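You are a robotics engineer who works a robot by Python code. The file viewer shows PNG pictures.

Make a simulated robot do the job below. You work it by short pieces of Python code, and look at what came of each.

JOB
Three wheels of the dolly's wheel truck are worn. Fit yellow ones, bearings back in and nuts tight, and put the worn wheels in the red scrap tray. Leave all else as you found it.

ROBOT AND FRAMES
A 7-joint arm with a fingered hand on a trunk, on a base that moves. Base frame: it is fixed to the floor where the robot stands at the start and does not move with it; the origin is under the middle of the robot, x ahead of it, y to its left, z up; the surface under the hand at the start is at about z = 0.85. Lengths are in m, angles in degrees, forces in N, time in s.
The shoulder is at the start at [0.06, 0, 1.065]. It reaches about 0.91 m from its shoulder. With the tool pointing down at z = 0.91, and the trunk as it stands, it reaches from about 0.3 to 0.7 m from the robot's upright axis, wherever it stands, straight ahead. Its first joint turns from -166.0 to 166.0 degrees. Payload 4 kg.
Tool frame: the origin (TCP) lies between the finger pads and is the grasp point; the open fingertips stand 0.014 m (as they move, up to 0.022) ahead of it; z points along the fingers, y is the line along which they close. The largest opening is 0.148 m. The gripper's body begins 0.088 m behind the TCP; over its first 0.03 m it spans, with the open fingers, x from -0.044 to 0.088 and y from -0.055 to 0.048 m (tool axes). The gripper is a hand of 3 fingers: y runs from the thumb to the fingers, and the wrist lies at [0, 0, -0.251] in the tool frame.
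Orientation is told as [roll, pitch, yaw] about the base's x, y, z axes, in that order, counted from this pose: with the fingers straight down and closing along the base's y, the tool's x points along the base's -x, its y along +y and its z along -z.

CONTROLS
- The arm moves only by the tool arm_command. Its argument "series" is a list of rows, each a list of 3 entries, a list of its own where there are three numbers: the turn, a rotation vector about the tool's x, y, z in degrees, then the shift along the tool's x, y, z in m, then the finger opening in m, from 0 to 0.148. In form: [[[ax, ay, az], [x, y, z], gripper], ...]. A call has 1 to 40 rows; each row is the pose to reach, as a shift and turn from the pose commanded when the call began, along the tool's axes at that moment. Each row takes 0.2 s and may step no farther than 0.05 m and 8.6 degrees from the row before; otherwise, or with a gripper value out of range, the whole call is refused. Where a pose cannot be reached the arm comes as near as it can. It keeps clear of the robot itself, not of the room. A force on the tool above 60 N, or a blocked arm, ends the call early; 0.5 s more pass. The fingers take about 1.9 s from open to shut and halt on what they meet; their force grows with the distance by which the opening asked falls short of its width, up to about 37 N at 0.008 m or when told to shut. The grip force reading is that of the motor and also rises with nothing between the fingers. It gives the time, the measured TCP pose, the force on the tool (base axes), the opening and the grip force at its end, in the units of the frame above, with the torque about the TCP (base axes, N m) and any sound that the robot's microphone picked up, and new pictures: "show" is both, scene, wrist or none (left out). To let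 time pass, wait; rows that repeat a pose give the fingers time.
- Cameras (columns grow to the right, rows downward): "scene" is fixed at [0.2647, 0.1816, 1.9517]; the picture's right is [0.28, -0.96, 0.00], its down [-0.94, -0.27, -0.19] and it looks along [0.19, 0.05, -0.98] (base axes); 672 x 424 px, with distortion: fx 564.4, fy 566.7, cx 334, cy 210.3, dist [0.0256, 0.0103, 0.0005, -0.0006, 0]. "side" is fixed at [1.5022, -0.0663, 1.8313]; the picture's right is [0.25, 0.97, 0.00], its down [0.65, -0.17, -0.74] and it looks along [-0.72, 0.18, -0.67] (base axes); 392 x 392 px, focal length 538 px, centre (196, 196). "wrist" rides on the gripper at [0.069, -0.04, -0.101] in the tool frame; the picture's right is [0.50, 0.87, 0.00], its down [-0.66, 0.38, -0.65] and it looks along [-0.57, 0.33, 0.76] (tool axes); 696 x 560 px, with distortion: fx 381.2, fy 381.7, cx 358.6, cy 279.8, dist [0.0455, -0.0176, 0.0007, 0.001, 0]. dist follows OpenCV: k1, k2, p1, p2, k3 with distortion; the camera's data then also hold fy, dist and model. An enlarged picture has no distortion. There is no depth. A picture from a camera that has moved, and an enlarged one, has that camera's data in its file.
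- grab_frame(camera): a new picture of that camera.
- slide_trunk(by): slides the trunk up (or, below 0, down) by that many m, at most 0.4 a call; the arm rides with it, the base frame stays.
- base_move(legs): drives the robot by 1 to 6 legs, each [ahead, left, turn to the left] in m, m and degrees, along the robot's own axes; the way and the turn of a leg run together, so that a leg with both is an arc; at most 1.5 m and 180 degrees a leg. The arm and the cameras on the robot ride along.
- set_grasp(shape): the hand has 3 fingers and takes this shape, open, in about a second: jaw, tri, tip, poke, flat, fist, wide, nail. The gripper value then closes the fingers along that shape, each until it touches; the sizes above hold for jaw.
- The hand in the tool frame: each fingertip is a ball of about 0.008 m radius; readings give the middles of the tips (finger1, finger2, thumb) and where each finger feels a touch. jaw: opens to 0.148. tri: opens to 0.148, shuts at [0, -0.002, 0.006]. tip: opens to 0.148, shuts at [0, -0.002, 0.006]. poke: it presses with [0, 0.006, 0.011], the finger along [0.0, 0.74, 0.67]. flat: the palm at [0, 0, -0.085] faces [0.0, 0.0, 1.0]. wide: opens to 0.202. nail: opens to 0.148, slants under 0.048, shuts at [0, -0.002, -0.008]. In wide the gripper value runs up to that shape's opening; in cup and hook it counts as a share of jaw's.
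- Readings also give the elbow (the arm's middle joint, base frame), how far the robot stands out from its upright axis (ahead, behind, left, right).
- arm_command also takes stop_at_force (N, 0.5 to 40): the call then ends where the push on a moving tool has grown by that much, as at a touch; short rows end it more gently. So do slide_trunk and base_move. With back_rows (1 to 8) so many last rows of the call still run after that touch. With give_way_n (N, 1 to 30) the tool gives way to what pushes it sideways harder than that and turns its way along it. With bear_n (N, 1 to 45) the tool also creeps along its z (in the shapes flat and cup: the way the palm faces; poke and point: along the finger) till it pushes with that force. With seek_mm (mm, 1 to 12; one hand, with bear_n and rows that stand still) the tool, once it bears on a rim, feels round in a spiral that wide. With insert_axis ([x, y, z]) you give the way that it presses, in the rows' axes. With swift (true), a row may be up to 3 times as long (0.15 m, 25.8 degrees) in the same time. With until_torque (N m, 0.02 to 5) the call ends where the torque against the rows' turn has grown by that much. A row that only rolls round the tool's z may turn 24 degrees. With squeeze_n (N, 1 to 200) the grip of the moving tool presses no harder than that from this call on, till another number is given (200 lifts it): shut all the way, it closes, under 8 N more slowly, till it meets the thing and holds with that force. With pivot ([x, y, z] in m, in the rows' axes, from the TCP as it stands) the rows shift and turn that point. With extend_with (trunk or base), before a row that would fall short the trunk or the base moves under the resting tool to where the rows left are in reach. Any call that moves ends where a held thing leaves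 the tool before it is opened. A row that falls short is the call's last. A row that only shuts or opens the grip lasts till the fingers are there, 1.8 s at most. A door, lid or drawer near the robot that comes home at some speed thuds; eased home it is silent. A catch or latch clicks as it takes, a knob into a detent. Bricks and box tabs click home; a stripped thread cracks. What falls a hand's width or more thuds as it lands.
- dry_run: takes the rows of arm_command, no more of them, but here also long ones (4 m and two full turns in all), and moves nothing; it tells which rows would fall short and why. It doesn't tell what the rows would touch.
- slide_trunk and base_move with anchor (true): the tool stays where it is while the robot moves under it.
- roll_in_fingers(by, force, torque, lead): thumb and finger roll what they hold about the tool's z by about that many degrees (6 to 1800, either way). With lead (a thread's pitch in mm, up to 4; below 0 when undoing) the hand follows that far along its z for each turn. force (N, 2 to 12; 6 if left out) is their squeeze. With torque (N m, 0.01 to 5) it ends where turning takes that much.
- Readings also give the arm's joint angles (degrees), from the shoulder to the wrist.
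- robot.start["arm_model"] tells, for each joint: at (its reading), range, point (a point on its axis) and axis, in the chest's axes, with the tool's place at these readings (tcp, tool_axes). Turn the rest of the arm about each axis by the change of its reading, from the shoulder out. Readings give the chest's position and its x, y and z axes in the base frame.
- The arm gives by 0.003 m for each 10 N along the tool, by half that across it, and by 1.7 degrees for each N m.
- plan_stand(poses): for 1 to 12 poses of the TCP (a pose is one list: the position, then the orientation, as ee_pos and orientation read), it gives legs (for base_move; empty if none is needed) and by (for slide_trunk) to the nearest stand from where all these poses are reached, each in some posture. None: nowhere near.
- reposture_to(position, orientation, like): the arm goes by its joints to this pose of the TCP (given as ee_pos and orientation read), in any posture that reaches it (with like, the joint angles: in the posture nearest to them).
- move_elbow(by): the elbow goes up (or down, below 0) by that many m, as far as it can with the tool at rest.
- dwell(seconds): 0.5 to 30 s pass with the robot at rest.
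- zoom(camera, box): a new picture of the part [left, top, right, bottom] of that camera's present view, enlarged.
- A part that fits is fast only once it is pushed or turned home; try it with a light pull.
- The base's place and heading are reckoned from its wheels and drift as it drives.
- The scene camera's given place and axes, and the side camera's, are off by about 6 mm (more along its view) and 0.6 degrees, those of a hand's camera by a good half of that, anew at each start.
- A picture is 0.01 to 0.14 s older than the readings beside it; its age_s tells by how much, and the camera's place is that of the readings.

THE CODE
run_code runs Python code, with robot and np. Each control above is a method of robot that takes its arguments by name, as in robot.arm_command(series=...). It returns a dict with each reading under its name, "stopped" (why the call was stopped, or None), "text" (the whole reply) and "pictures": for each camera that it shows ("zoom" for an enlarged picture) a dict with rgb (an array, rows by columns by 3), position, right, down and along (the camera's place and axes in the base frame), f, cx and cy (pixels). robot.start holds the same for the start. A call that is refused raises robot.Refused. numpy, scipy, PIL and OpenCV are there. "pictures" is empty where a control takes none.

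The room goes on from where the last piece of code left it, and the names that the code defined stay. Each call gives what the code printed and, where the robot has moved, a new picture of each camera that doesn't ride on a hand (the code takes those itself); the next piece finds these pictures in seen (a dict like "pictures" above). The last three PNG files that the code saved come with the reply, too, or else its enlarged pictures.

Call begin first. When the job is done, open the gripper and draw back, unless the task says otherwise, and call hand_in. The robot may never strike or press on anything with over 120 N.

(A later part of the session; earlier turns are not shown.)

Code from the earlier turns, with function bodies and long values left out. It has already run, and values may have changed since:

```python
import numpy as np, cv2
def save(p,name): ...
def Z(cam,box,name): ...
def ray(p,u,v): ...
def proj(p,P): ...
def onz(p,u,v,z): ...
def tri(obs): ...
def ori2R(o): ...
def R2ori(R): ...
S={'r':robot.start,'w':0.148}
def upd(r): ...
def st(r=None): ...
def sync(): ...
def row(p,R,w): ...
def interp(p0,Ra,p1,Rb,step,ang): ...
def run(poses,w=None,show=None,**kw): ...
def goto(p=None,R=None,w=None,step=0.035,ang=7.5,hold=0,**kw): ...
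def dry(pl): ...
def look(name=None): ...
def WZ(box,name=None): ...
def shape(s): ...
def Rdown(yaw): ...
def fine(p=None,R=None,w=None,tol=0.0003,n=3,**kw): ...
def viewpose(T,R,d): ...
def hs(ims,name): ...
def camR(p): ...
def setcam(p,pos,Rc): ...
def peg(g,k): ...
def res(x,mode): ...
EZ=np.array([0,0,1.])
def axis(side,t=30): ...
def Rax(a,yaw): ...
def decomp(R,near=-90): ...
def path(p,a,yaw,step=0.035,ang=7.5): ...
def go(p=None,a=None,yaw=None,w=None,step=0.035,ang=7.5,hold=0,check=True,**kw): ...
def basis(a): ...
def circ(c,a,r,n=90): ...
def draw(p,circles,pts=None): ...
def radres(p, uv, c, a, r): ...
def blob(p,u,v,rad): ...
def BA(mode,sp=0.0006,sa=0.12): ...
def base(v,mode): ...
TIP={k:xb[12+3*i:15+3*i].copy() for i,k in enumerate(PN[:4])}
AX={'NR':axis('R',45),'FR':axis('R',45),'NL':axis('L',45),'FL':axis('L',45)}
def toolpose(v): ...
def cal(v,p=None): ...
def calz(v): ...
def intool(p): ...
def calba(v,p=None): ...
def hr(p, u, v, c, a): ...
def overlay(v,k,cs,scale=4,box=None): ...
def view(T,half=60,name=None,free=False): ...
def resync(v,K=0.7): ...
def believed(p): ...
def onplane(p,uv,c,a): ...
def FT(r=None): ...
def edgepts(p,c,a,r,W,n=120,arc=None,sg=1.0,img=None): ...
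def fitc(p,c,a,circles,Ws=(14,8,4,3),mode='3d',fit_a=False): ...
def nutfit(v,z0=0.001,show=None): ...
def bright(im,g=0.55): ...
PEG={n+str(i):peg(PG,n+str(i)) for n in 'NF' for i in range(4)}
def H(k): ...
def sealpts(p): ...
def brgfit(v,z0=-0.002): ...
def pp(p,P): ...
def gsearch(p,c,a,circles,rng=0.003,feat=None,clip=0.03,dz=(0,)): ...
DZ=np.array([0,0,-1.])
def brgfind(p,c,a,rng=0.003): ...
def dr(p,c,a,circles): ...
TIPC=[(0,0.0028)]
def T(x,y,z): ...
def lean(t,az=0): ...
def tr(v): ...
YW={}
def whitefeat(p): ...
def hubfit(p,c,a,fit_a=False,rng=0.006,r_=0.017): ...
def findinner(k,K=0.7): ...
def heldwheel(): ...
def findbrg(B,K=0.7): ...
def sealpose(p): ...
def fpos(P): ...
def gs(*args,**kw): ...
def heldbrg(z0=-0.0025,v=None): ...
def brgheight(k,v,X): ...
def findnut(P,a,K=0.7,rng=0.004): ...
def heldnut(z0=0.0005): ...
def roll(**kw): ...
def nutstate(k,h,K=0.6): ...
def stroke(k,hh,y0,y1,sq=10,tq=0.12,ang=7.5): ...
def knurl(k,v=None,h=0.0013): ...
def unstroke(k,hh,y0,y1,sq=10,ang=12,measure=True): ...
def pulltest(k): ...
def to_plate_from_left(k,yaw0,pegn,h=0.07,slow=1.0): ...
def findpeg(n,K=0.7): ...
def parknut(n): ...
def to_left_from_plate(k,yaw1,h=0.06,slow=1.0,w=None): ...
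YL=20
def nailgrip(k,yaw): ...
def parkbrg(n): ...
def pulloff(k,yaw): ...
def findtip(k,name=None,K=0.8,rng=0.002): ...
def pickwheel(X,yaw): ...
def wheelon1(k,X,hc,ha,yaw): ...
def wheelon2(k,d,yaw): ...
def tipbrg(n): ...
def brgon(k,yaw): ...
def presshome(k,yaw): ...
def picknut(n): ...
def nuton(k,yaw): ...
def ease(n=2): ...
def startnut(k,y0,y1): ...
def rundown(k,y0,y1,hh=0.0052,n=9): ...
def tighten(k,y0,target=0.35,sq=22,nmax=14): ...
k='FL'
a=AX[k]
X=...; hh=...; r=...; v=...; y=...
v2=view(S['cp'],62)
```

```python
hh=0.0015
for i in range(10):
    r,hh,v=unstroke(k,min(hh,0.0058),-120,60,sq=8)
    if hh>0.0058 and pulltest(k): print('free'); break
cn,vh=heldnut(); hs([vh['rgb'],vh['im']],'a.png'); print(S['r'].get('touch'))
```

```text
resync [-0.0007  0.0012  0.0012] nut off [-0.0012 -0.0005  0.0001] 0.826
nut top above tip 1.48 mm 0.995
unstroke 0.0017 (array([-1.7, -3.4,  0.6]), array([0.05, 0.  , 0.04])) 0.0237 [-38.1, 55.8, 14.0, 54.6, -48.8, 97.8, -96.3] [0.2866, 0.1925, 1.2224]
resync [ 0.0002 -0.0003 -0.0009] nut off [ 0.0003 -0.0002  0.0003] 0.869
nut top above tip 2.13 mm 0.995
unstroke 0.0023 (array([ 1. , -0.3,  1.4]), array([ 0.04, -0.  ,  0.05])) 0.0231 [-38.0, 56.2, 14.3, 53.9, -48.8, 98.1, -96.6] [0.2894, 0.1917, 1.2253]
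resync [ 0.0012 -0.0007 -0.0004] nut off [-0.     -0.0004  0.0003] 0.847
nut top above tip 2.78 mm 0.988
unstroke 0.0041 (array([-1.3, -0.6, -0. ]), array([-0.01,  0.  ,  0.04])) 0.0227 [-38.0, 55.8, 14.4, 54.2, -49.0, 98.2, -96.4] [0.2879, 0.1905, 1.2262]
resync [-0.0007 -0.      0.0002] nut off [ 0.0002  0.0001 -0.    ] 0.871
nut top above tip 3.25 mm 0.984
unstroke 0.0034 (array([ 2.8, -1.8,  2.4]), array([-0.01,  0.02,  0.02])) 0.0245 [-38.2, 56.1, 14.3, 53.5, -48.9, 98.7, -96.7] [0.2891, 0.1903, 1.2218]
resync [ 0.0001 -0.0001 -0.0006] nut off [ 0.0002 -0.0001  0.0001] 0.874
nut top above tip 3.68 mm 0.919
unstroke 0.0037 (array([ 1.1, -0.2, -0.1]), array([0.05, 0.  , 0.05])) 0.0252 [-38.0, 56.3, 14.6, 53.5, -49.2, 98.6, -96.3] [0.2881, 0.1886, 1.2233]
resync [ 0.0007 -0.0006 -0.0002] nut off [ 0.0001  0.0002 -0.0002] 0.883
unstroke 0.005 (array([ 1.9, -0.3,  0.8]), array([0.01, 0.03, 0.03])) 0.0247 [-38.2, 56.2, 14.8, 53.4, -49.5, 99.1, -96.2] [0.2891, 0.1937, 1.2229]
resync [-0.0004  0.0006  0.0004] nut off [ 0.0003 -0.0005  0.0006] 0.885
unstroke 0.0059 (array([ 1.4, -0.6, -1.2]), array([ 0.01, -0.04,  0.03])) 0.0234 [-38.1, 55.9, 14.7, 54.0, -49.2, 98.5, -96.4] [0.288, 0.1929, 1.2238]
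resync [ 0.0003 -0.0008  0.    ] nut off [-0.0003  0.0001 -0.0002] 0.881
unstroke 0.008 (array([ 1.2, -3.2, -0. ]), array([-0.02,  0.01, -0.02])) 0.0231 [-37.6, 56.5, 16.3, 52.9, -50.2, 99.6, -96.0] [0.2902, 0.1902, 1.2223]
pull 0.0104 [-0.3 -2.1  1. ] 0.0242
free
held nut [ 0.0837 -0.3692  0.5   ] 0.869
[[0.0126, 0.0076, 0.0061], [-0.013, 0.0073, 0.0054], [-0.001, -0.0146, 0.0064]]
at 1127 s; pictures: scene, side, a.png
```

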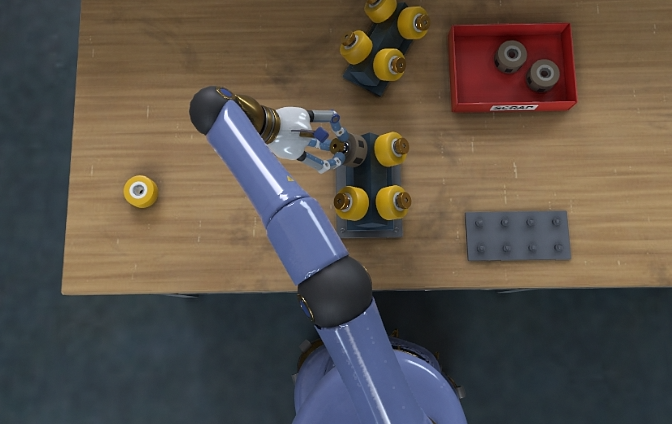

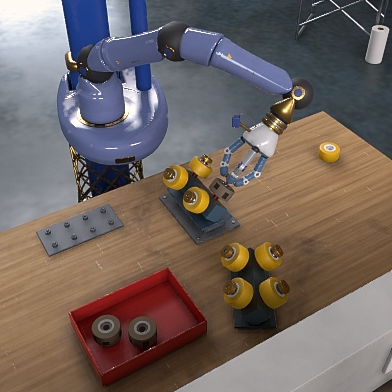

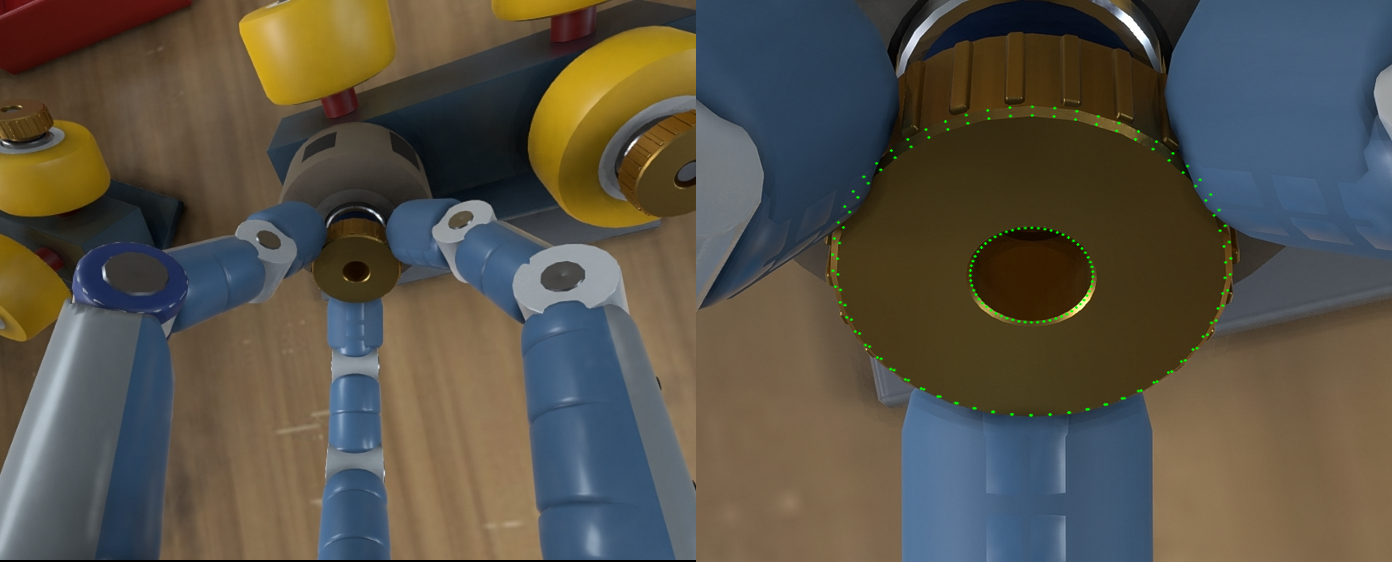

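```python
ease()
gs(S['cp']+a*0.015,step=0.003)
to_plate_from_left(k,60,'N0'); parknut('N0')
```

```text
resync [-0.0015  0.001   0.0003] peg off [-0.0005 -0.0001  0.    ] 0.73
held nut [0.4173 0.2742 0.5   ] 0.83
STOPPED: stopped in row 12: the force on the tool changed by as much as was asked; the commanded pose now lies on the row's line, as far along as the tool got
z 0.8784 (array([-0.5, -0.9, -0.2]), array([0.02, 0.03, 0.02]))
at 1144 s; pictures: scene, side, a.png
```

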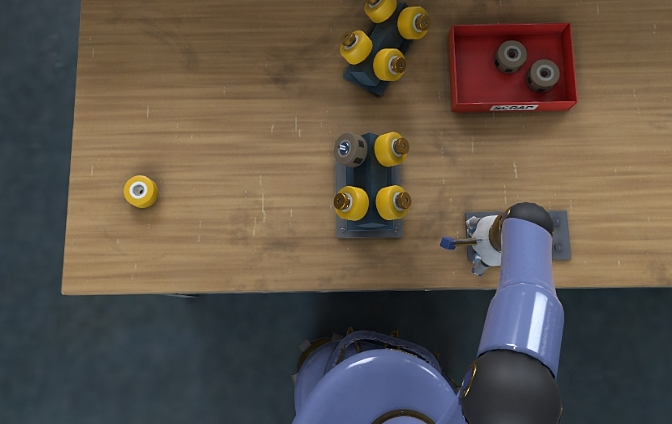

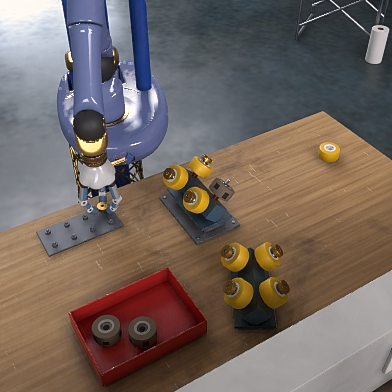

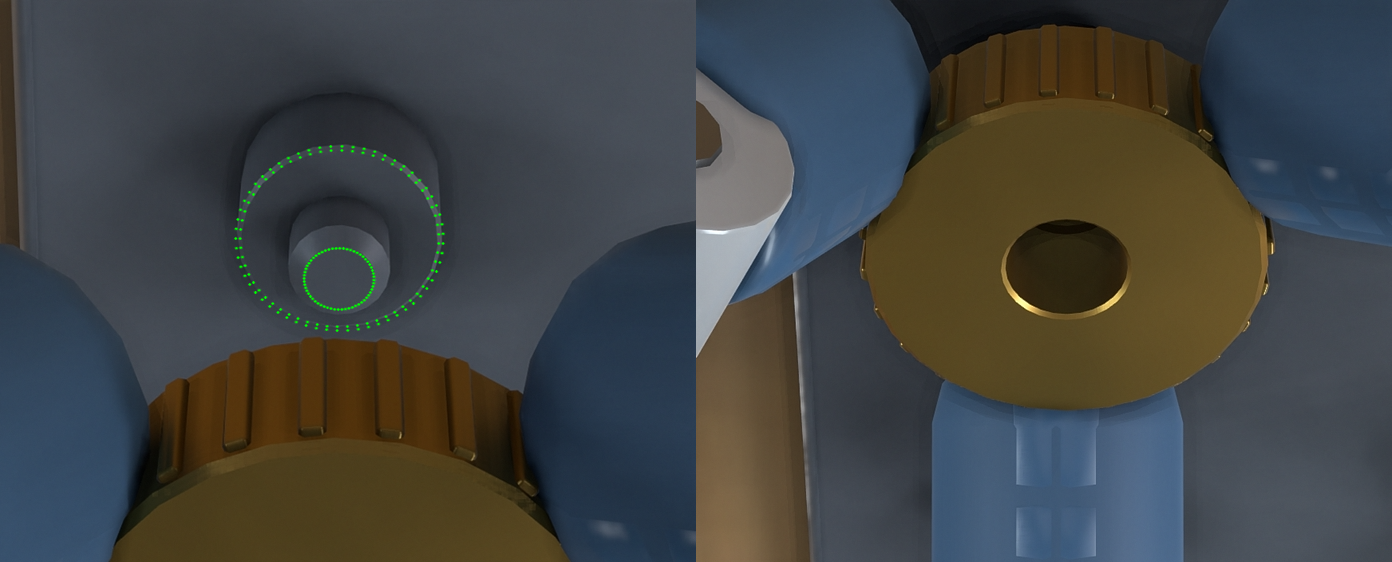

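```python
go(w=0.045,hold=1,check=False); go(S['cp']+EZ*0.03,step=0.01,check=False)
to_left_from_plate(k,YL,h=0.05)
shape('nail')
v=nailgrip(k,YL)
r=gs(S['cp']+a*0.007,step=0.001,hold=2,check=False); print(H(k),FT(),r.get('touch'),r['width'])
cb,vh=heldbrg(-0.003); hs([v['im'],vh['im']],'a.png')
```

```text
resync [ 0.0002 -0.0003  0.0018] tip off [-0.001  -0.0004  0.0001] 0.689
resync [0.0007 0.0002 0.0003] tip off [-0.0008 -0.0005  0.0003] 0.703
bearing top at -12.76 mm (if coaxial) 0.567
-0.0165 (array([ 0.1,  0. , -0.7]), array([ 0.03, -0.  ,  0.02])) [[0.0187, 0.0094, -0.0012], [-0.016, 0.0099, 0.0008], [0.0006, -0.0225, 0.0001]]
-0.0166 (array([-0.1,  0.3, -3. ]), array([-0.04,  0.01, -0.  ])) [[0.0107, 0.0046, -0.0009], [-0.0108, 0.0054, -0.001], [0.0007, -0.0106, -0.0012]] 0.0166
-0.0093 (array([ 0.2,  0.4, -0.4]), array([ 0.01, -0.01,  0.03])) [[0.0103, 0.0048, -0.0012], [-0.0089, 0.0052, -0.0015], [0.0008, -0.0115, -0.0011]] 0.0159
held brg [ 0.3016 -0.157  -3.    ] 0.281 3d [ 1.6083 -0.7726 -4.7071] [-0.028   0.0306 -0.9991] 0.03350821205742784
at 1165 s; pictures: scene, side, a.png
```

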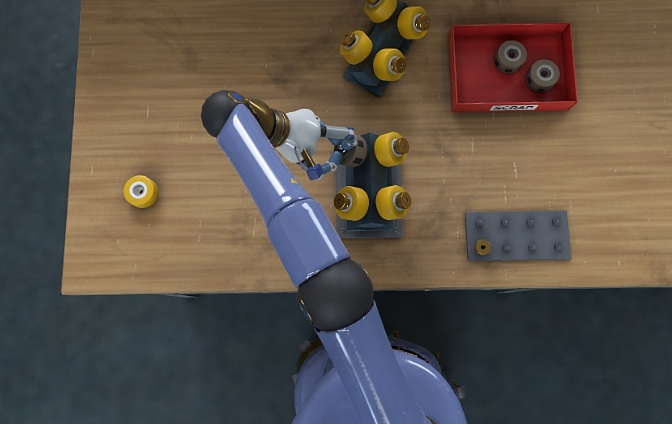

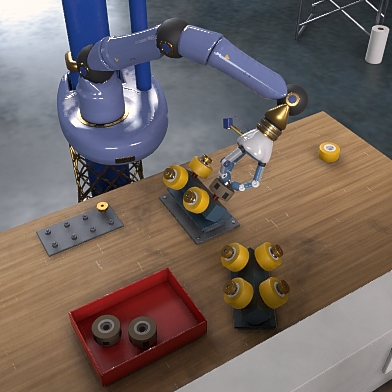

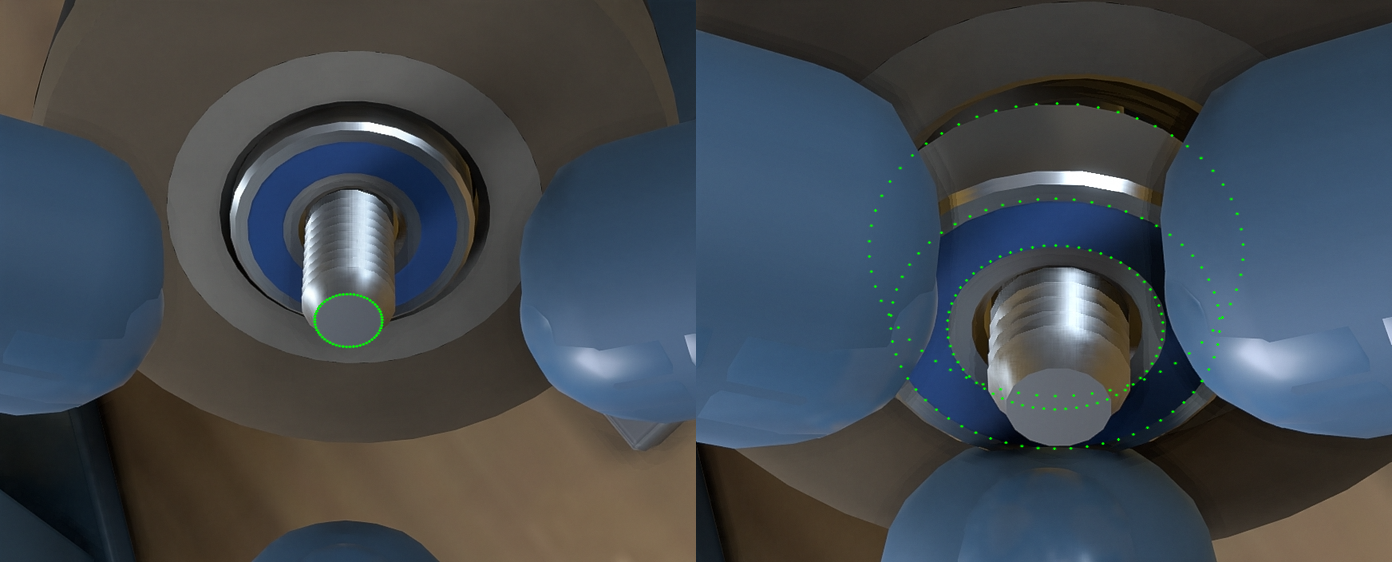

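```python
r=gs(S['cp']+a*0.020,step=0.002,hold=1,check=False); print(H(k),FT(),r.get('touch'),r['width'])
cb,vh=heldbrg(-0.003); assert r['width']>0.015
to_plate_from_left(k,YL,'N2',slow=0.55)
parkbrg('N2')
```

```text
0.0107 (array([ 0.3,  0.7, -0.2]), array([-0.01,  0.02, -0.01])) [[0.0105, 0.0043, -0.0013], [-0.0094, 0.0045, -0.0006], [0.0009, -0.0111, -0.0007]] 0.0153
held brg [ 0.8168 -0.6719 -3.    ] 0.461 3d [ 1.8135 -1.1461 -4.2353] [-0.0051  0.0107 -0.9999] 0.030070249557310677
[[0.0099, 0.0043, -0.0007], [-0.0096, 0.0046, -0.0007], [0.0012, -0.011, -0.0008]] 0.016
resync [-0.0005  0.0007  0.0023] peg off [-0.0004  0.0005  0.    ] 0.683
held brg [ 0.5557 -0.5645 -3.    ] 0.399 3d [ 1.6855 -1.0447 -4.3411] [ 0.0057  0.0428 -0.9991] 0.03185049935228211
STOPPED: stopped in row 16: the force on the tool changed by as much as was asked; the commanded pose now lies on the row's line, as far along as the tool got
z 0.8686 (array([-0.3, -0.7, -1.1]), array([-0.03,  0.01,  0.01])) 0.0159
at 1186 s; pictures: scene, side, a.png
```

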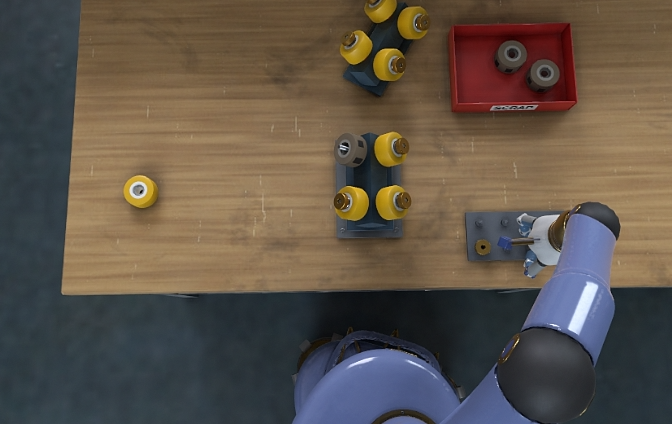

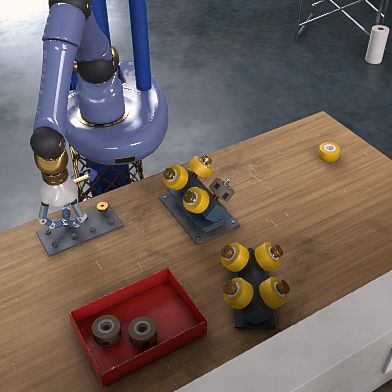

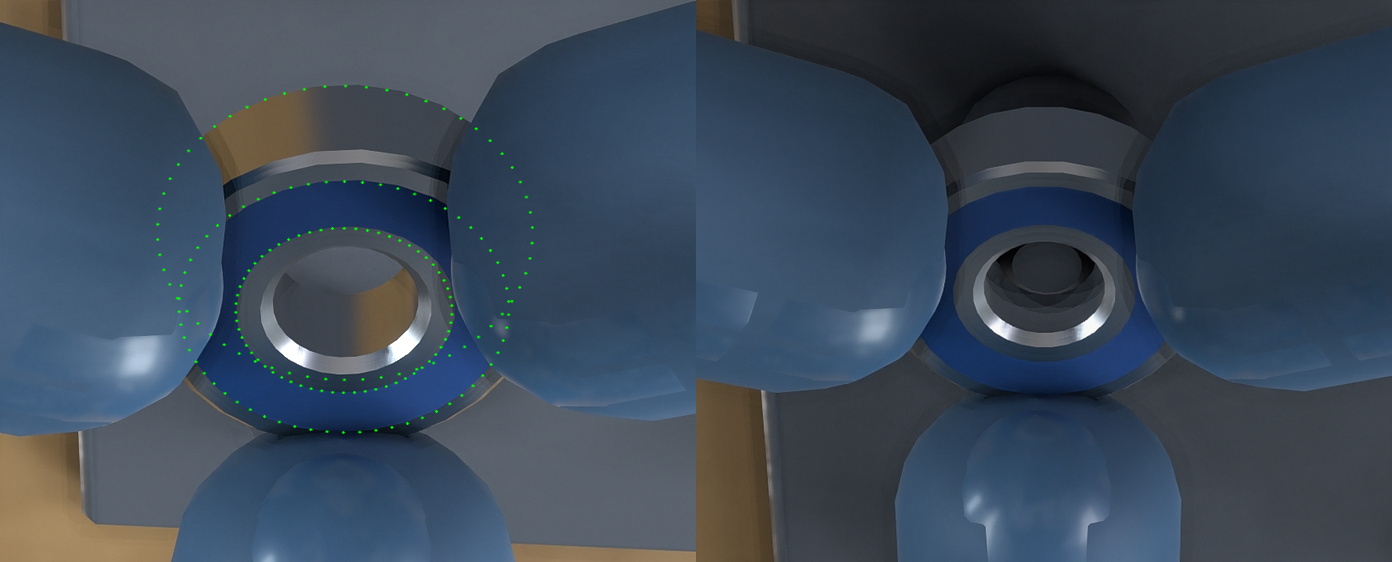

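```python
go(w=0.036,hold=1,check=False); go(S['cp']+EZ*0.035,step=0.01,hold=1,check=False)
v=view(PEG['N2'],50); resync(v); ima=v['z']['rgb']
to_left_from_plate(k,YL,h=0.05)
shape('tri')
v=pulloff(k,YL); hs([ima,v['im']],'a.png'); save(v,'b.png'); print(S['r']['joint angles'])
```

```text
resync [-0.0008  0.0011  0.    ] tip off [-0.0002 -0.0006  0.0005] 0.663
-0.0244 (array([-0.1, -0.2, -0. ]), array([ 0.02, -0.02,  0.  ])) [[0.0268, 0.0147, 0.0059], [-0.0258, 0.0154, 0.0057], [0.0008, -0.0296, 0.0064]] 0.0539 10.0
-0.0153 (array([-0.1,  0.4,  0.7]), array([ 0.01, -0.03,  0.01])) 0.0539 10.3
0.0041 (array([-0.4,  0.8,  0.3]), array([-0.  , -0.01, -0.02])) 0.0537 9.5
0.035 (array([0.1, 0.6, 0.6]), array([-0.02, -0.03, -0.02])) 0.0539 10.0
resync [ 0.0013  0.0003 -0.0005] inner off [ 0.0002  0.0004 -0.0003] 0.503
[-44.7, 60.6, 10.2, 36.7, -46.9, 107.9, -63.1]
at 1209 s; pictures: scene, side, a.png, b.png
```

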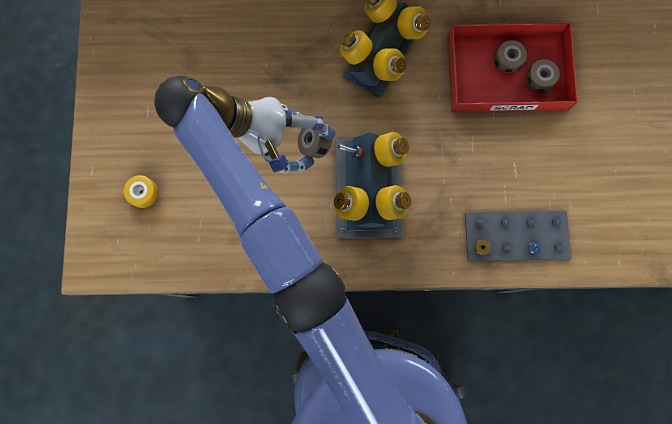

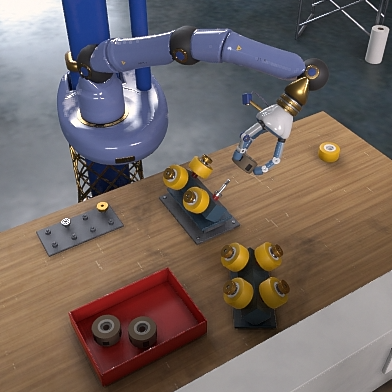

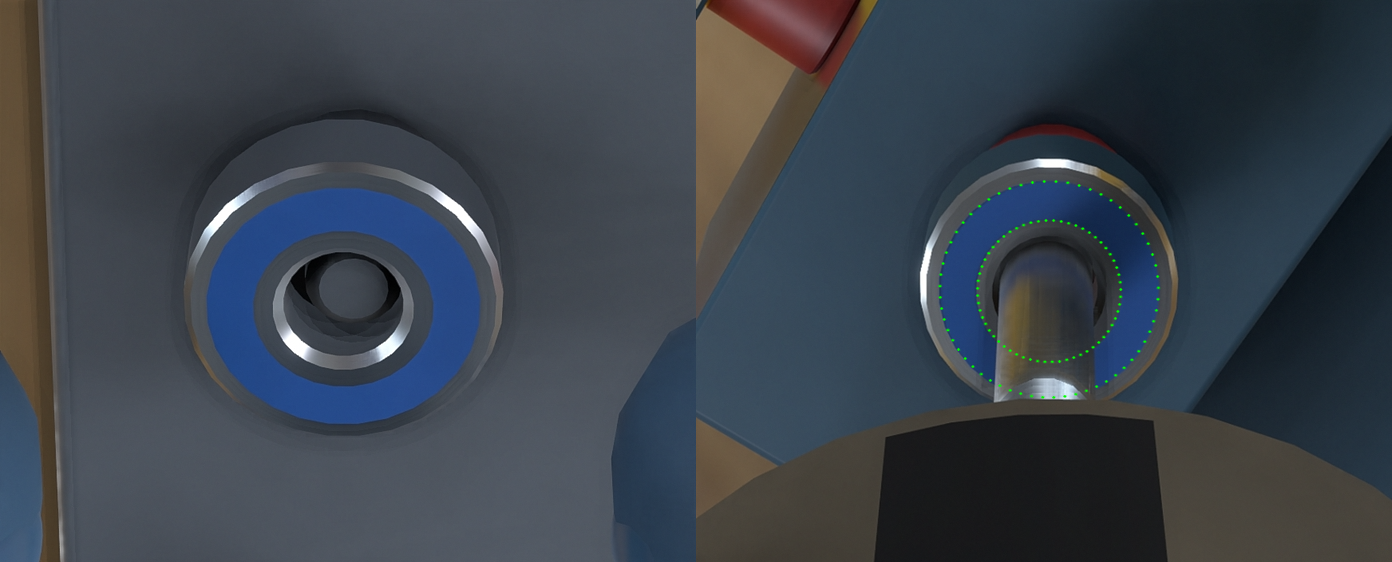

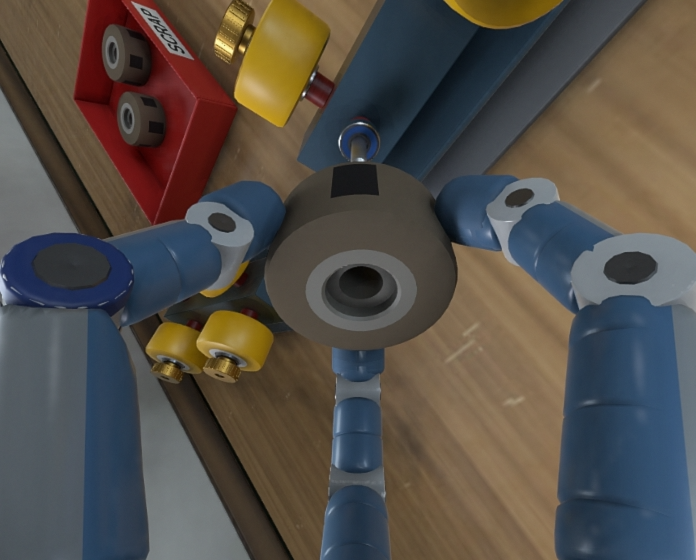

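```python
gs([0.52,0.27,1.08],axis('L',20),-20)
gs([0.55,0.05,1.08],EZ,-80)
aa=lean(25,5); P=T(0.773,-0.212,0.886)
print(dry([(P+[-0.01,0,0.075],Rax(aa,-120)),(P,Rax(aa,-120))]).split('\nfingertips')[0])
gs([0.70,0.0,1.03],lean(18,0),-110)
gs(P+[-0.01,0,0.075],aa,-120,hold=2)
v=look(); resync(v); ima=tr(v)
r=gs(P+[0,0,0.018],aa,-120,step=0.005,stop_at_force=3)
r=go(P-[0,0,0.008],step=0.002,stop_at_force=3); st()
v=look(); hs([ima,v['rgb']],'a.png')
```

```text
every row is in reach
STOPPED: stopped in row 13: the force on the tool changed by as much as was asked; the commanded pose now lies on the row's line, as far along as the tool got
t 1222.5 pos [0.801, 0.0191, 0.8854] ori [20.7, 14.1, -117.2] F [-0.8, -0.4, 0.5] M [0.0, 0.0, 0.0] w 0.0544 g 10.4 stop stopped in row 13: the force on the tool changed by as much as was asked; the commanded pose now lies on the row's line, as far along as the tool got
at 1222 s; pictures: scene, side, a.png
```

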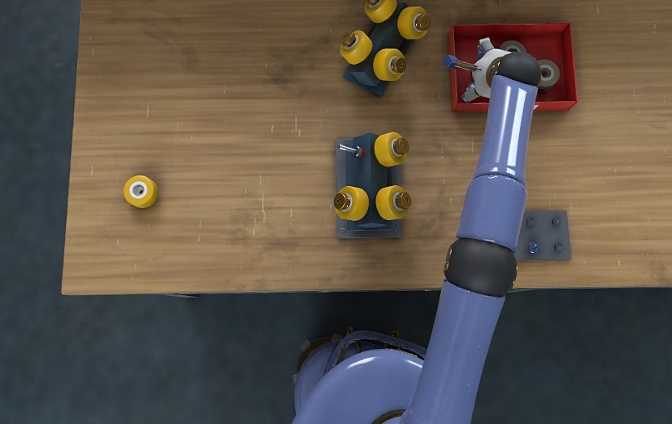

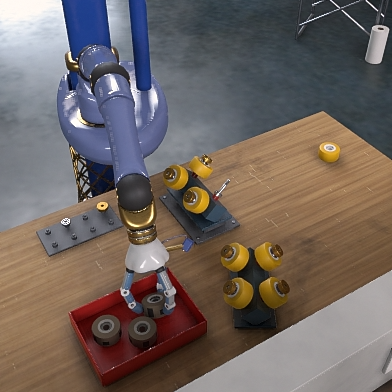

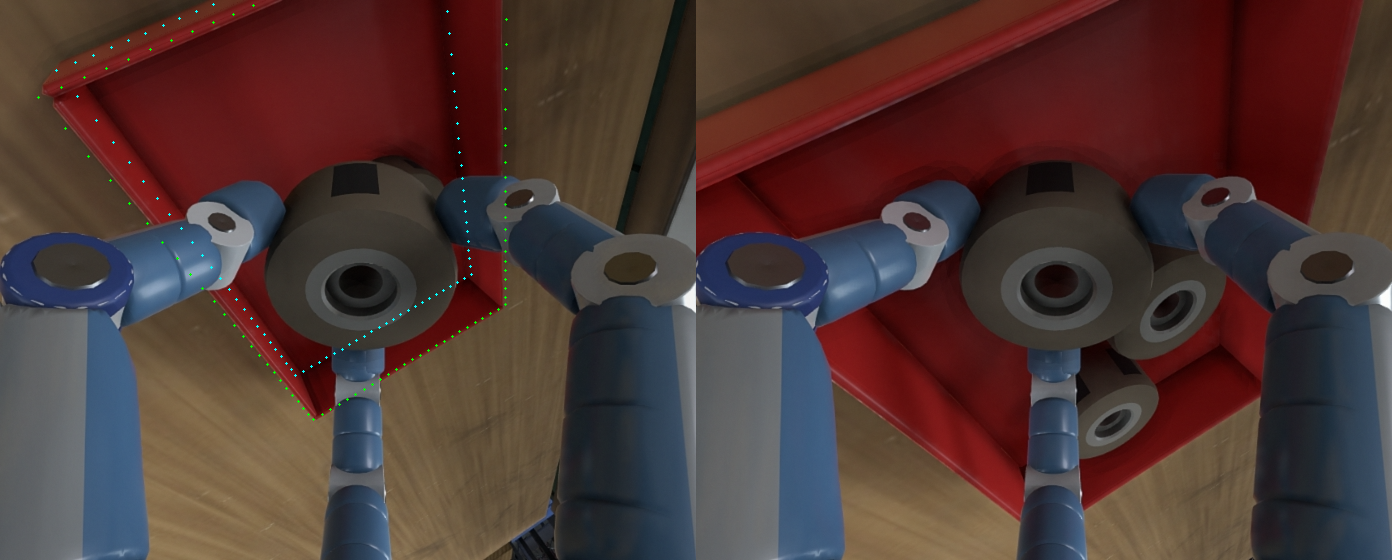

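```python
r=go(w=0.07,hold=2,check=False); print([l for l in r['text'].split('\n') if 'sound' in l])
go(S['cp']+aa*0.02+EZ*0.03,step=0.01,check=False); go(S['cp']+np.array([-0.05,0,0.05]),hold=1); va=look()
go([0.56,0.05,1.08],EZ,-90)
go([0.42,0.38,1.06],EZ,-60,w=0.078)
YW['L']=onz(robot.start['pictures']['scene'],141,189,0.882)-[0.018,0,0]; print(YW['L'])
for t_ in [8,10,12,14,16]:
    aa=lean(t_,62); print(t_,dry([(YW['L']+aa*0.04,Rax(aa,-88)),(YW['L']-EZ*0.01,Rax(aa,-88))]).split('\nfingertips')[0][:110])
aa=lean(18,62)
go(YW['L']+aa*0.04,aa,-88,hold=2); print(S['r']['joint angles'])
v=view(YW['L']-EZ*0.008,110); print(resync(v)); z=believed(v['z']); h=hubfit(z,YW['L'],EZ,rng=0.012); print(h)
hs([va['rgb'],dr(z,h[0],EZ,[(0,0.017)])],'a.png')
```

```text
[]
[0.3862 0.6116 0.882 ]
8 every row is in reach
10 every row is in reach
12 every row is in reach
14 every row is in reach
16 every row is in reach
[-58.4, 53.0, 7.4, 58.0, -7.6, 51.4, 64.1]
(array([ 0.0015,  0.0016, -0.0011]), array([ 0.0293,  0.0821, -0.3971]))
(array([0.3865, 0.6161, 0.882 ]), array([0.3858, 0.6164, 0.8834]), array([0., 0., 1.]), 0.002, 0.725)
at 1233 s; pictures: scene, side, a.png
```

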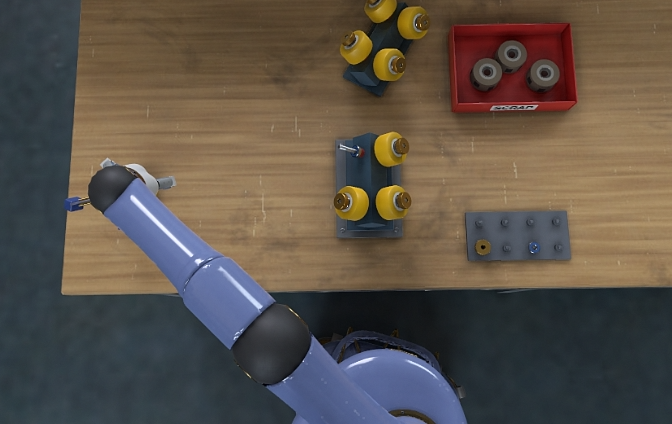

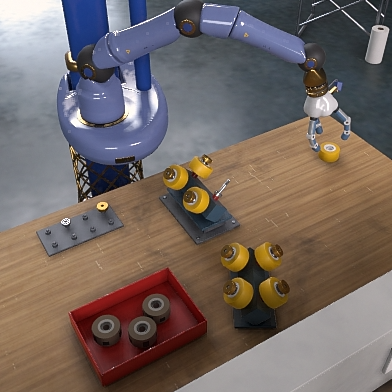

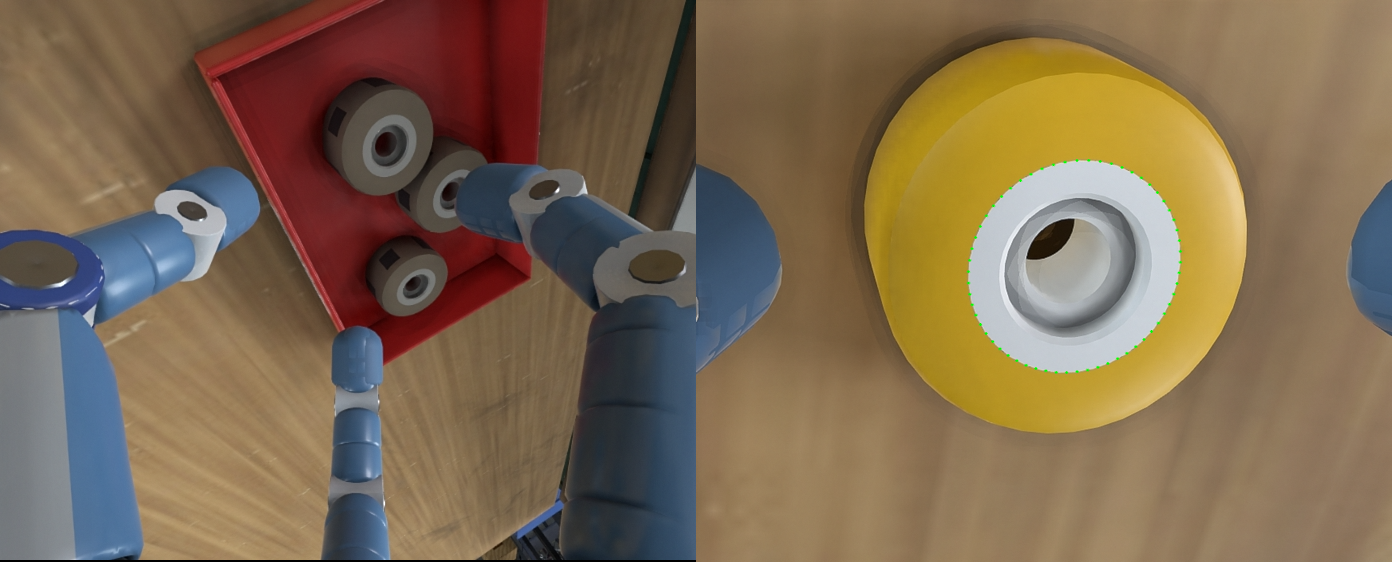

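```python
X=h[0]; M_=X-EZ*0.016
for t_ in [3,5,7,9]:
    aa=lean(t_,62); tx=dry([(M_+aa*0.04,Rax(aa,-88)),(M_+aa*0.006,Rax(aa,-88))]).split('\nfingertips')[0][:110]; print(t_,tx)
    if tx.startswith('every'): break
aa=lean(t_+1,62)
go(M_+aa*0.035,aa,-88,w=0.078,hold=2); print(S['r']['joint angles'])
v=view(X-EZ*0.008,110); print(resync(v)); z=believed(v['z']); h=hubfit(z,X,EZ); X=h[0]; M_=X-EZ*0.016
gs(M_+aa*0.006,hold=1,step=0.004,stop_at_force=4)
r=go(w=0.0,hold=2,squeeze_n=12); print(FT(),r.get('touch'),r['width'],r['grasp_force'])
gs(S['cp']+aa*0.03,step=0.008)
hc,ha,vh=heldwheel(); hs([vh['rgb'],vh['im']],'a.png')
```

```text
3 would fall short: row 1, 2 (row 1: the arm is stretched; short by 0.006 m and 5.0 degrees; no clear posture re
5 would fall short: row 1, 2 (row 1: the arm is stretched; short by 0.004 m and 3.0 degrees; no clear posture re
7 would fall short: row 2 (row 2: the arm is stretched; short by 0.024 m and 1.0 degrees; no clear posture reach
9 every row is in reach
[-60.0, 67.0, 7.5, 32.4, -7.4, 70.9, 62.0]
(array([0.002 , 0.0012, 0.0007]), array([ 0.0014, -0.0595,  0.1415]))
(array([ 0.1, -0. , -0.1]), array([ 0.01, -0.03,  0.01])) [[0.0249, 0.0153, 0.0049], [-0.0268, 0.0152, 0.0058], [0.0, -0.0295, 0.0059]] 0.0555 12.2
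held [  1.8352   1.2925 -12.7257] [ 0.1368  0.0803 -0.9873] (0.004, 0.219)
at 1239 s; pictures: scene, side, a.png
```

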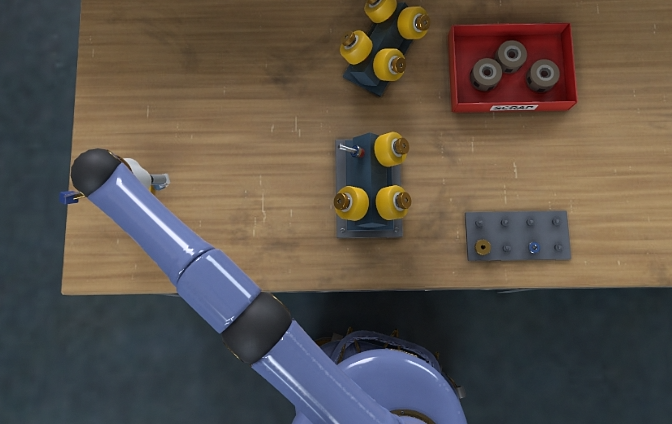

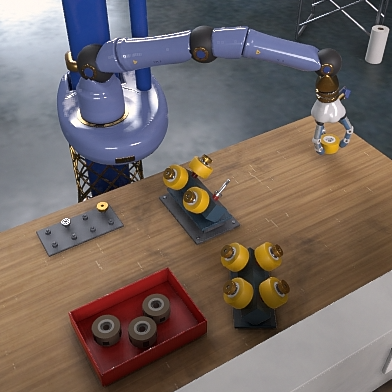

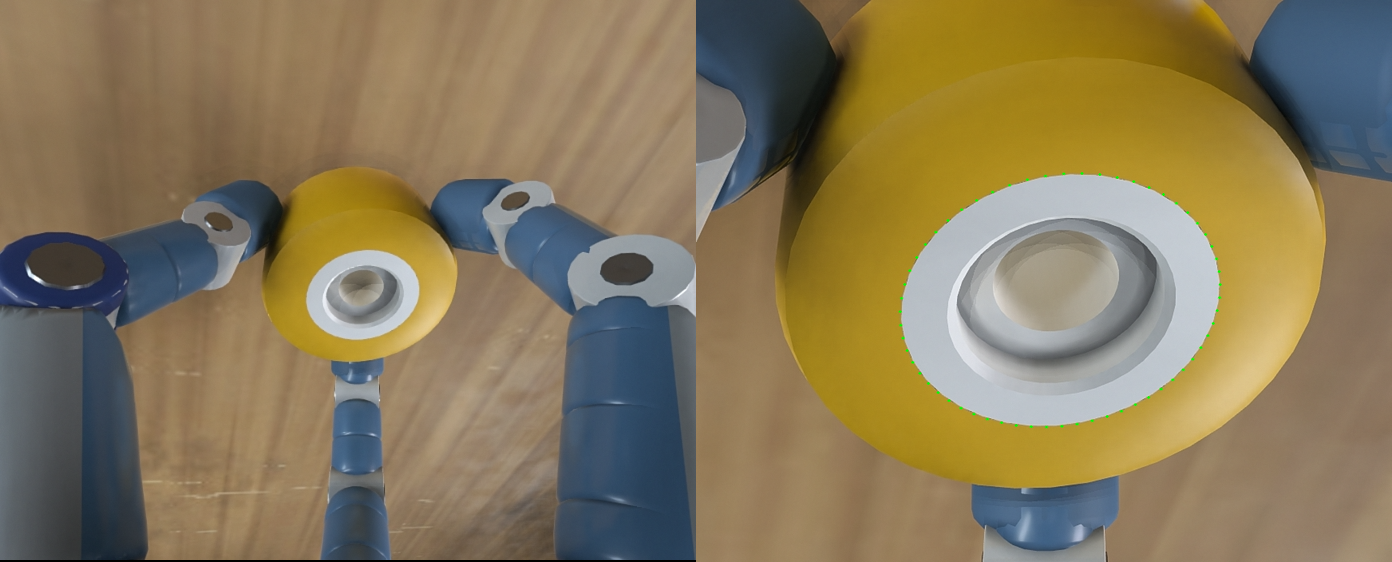

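```python
Q=np.array([0.42,0.42,0.866])
gs(Q+aa*0.006+EZ*0.03)
r=go(Q+aa*0.006-EZ*0.005,step=0.002,stop_at_force=3); st()
go(w=0.078,hold=2,check=False)
go(S['cp']+EZ*0.035,step=0.01,check=False)
Y=Q+EZ*0.016
go(Y+EZ*0.03,EZ,-50,hold=2)
v=view(Y-EZ*0.008,105); print(resync(v)); z=believed(v['z']); h=hubfit(z,Y,EZ,rng=0.01); print(h)
pickwheel(h[0],-50)
gs([0.47,0.37,1.03],axis('L',10),-20)
gs(TIP[k]+a*0.075,a,YL)
gs(TIP[k]+a*0.065,a,YL,hold=2)
X,v=findinner(k,0.8); hc,ha,vh=heldwheel(); hs([v['im'],vh['im']],'a.png')
```

```text
STOPPED: stopped in row 18: the force on the tool changed by as much as was asked; the commanded pose now lies on the row's line, as far along as the tool got
t 1245.2 pos [0.4203, 0.4184, 0.8708] ori [5.0, 8.7, -87.4] F [0.0, -0.2, 0.3] M [-0.06, 0.02, -0.01] w 0.0561 g 11.6 stop stopped in row 18: the force on the tool changed by as much as was asked; the commanded pose now lies on the row's line, as far along as the tool got
(array([-0.0003,  0.0007, -0.0008]), array([-0.1744, -0.1207,  0.0023]))
(array([0.4209, 0.4193, 0.882 ]), array([0.4198, 0.4198, 0.8839]), array([0., 0., 1.]), 0.005, 0.584)
(array([-0.1, -0.2, -0.1]), array([-0.01,  0.01,  0.05])) [[0.0257, 0.0151, 0.0065], [-0.025, 0.0151, 0.0063], [0.0004, -0.0286, 0.0066]] 0.0544 12.0
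resync [-0.001  -0.001  -0.0007] inner off [ 0.0003 -0.      0.0001] 0.522
held [  0.4251   0.2793 -12.4125] [ 0.005  -0.0056 -1.    ] (0.004, 0.291)
at 1260 s; pictures: scene, side, a.png
```

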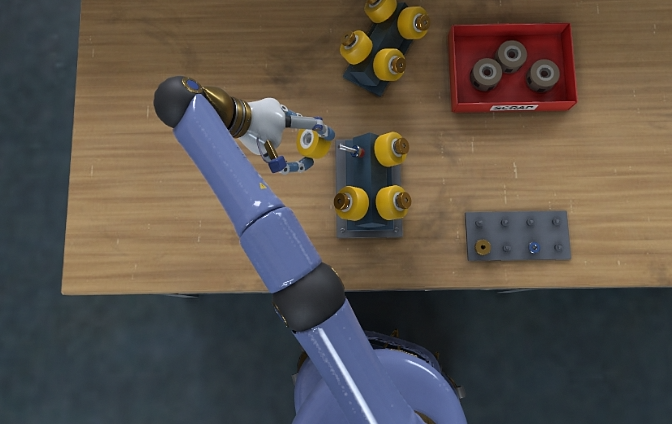

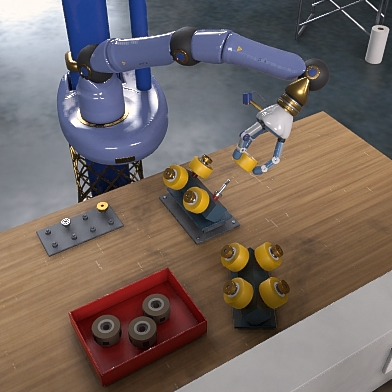

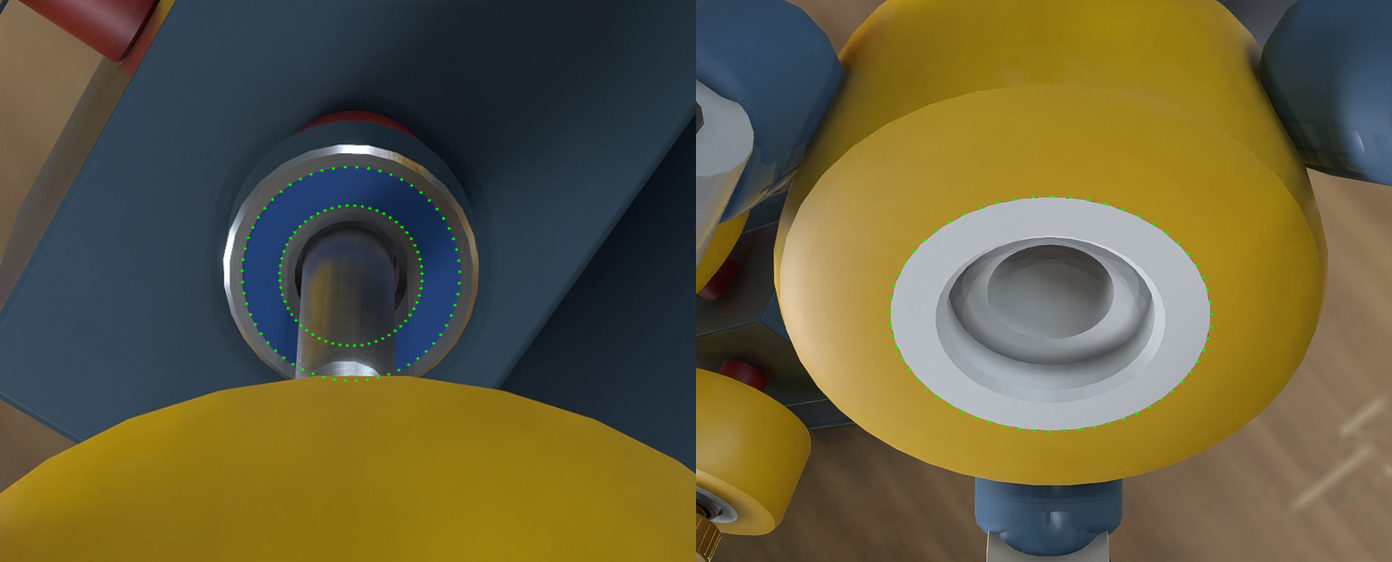

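```python
d=wheelon1(k,X,hc,ha,YL)
```

```text
-0.0136 (array([-0.2,  0.2,  0.6]), array([-0.01, -0.03,  0.01]))
held [  0.6793   0.5813 -12.488 ] [ 0.0058 -0.0041 -1.    ] (0.007, 0.28)
(array([-0.0004,  0.0013, -0.0007]), array([ 0.1577,  0.152 , -0.0164]))
tip in tool [  0.9649  -1.976  -13.7143] 0.566 shift [ 0.4716 -2.6877  0.    ]
at 1263 s; pictures: scene, side, b.png
```

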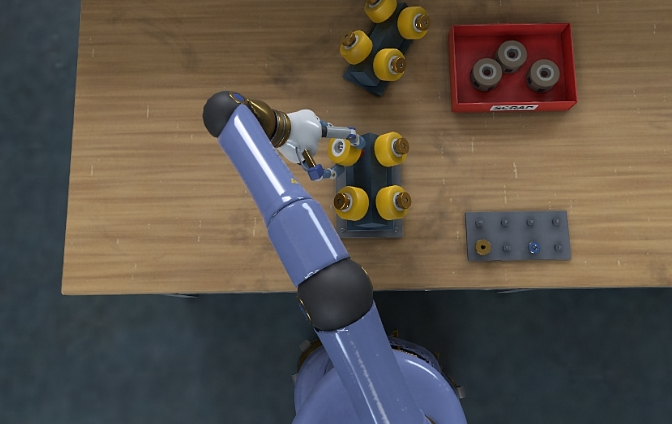

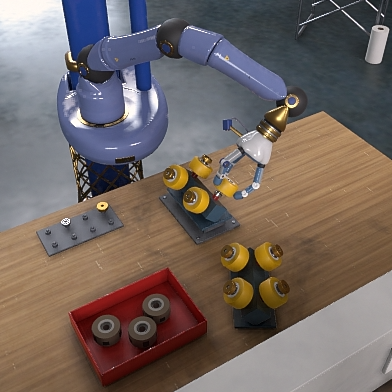

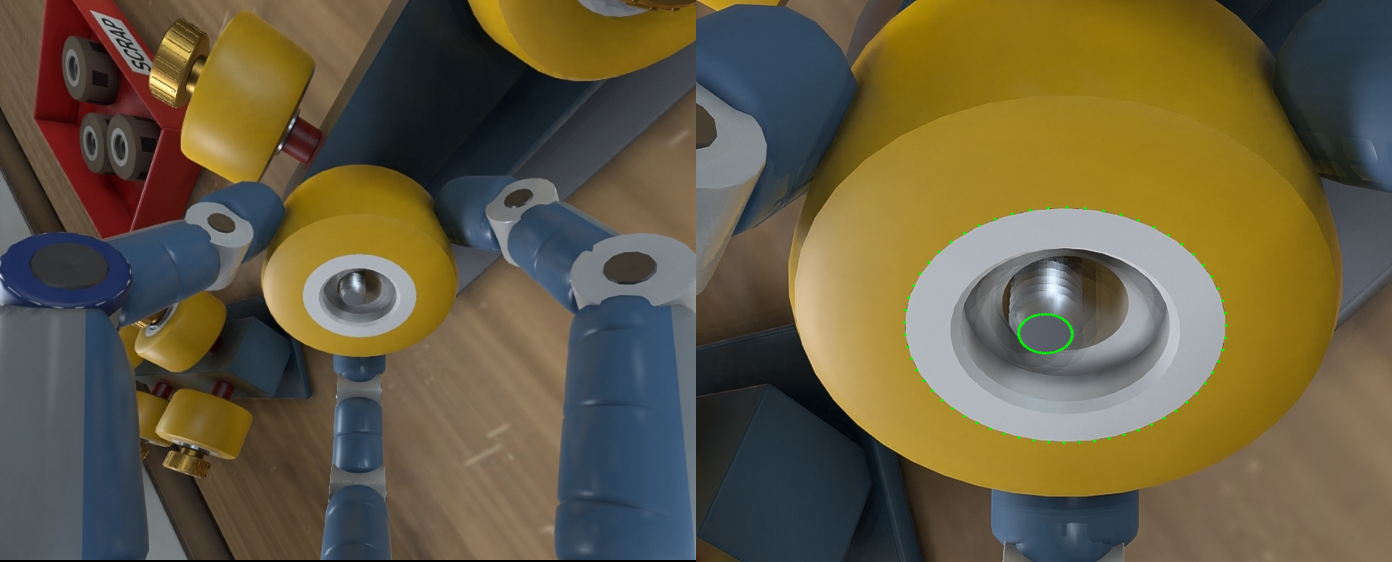

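```python
go(S['cp']+S['cR']@(d*0.85)-a*0.003,hold=2)
hc,ha,vh=heldwheel(); print(resync(vh,0.5)); p=intool(vh['z']); zt=(S['cp']-TIP[k])@a
ct,s_=gsearch(p,[hc[0],hc[1],zt],DZ,TIPC,rng=0.003,clip=0.1); d=ct-(hc-ha*0.032); d[2]=0; print('tip in tool',ct*1000,s_,'shift',d*1000)
imb=draw(p,[(hc,ha,0.017),(ct,DZ,0.0028)]); assert np.linalg.norm(d)<0.002
v=wheelon2(k,d*0.7,YL); hs([imb,v['im']],'a.png')
```

```text
held [  0.6586   0.5926 -12.4708] [ 0.0059 -0.0046 -1.    ] (0.006, 0.275)
(array([-0.0006,  0.0003,  0.0011]), array([ 0.0933,  0.0902, -0.0434]))
tip in tool [ -0.1149   0.9448 -16.1827] 0.651 shift [-0.5853  0.2038  0.    ]
-0.0163 (array([0.2, 0.8, 0.7]), array([ 0.02,  0.01, -0.01]))
STOPPED: stopped in row 13: the force on the tool changed by as much as was asked; the commanded pose now lies on the row's line, as far along as the tool got
-0.0284 (array([-0.3,  0.9, -0.3]), array([-0.01, -0.  ,  0.05]))
-0.0288 (array([-0.3,  1. , -3.7]), array([-0.03, -0.02,  0.04])) []
held [  0.4726   0.9401 -13.0039] [ 0.0057 -0.0001 -1.    ] (0.007, 0.257)
hub below tip 15.356310229609246
resync [-0.0002  0.0004 -0.0001] tip off [-0.     -0.0007  0.0007] 0.701
hub off [-0.0003  0.0011 -0.0011]
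at 1274 s; pictures: scene, side, a.png
```

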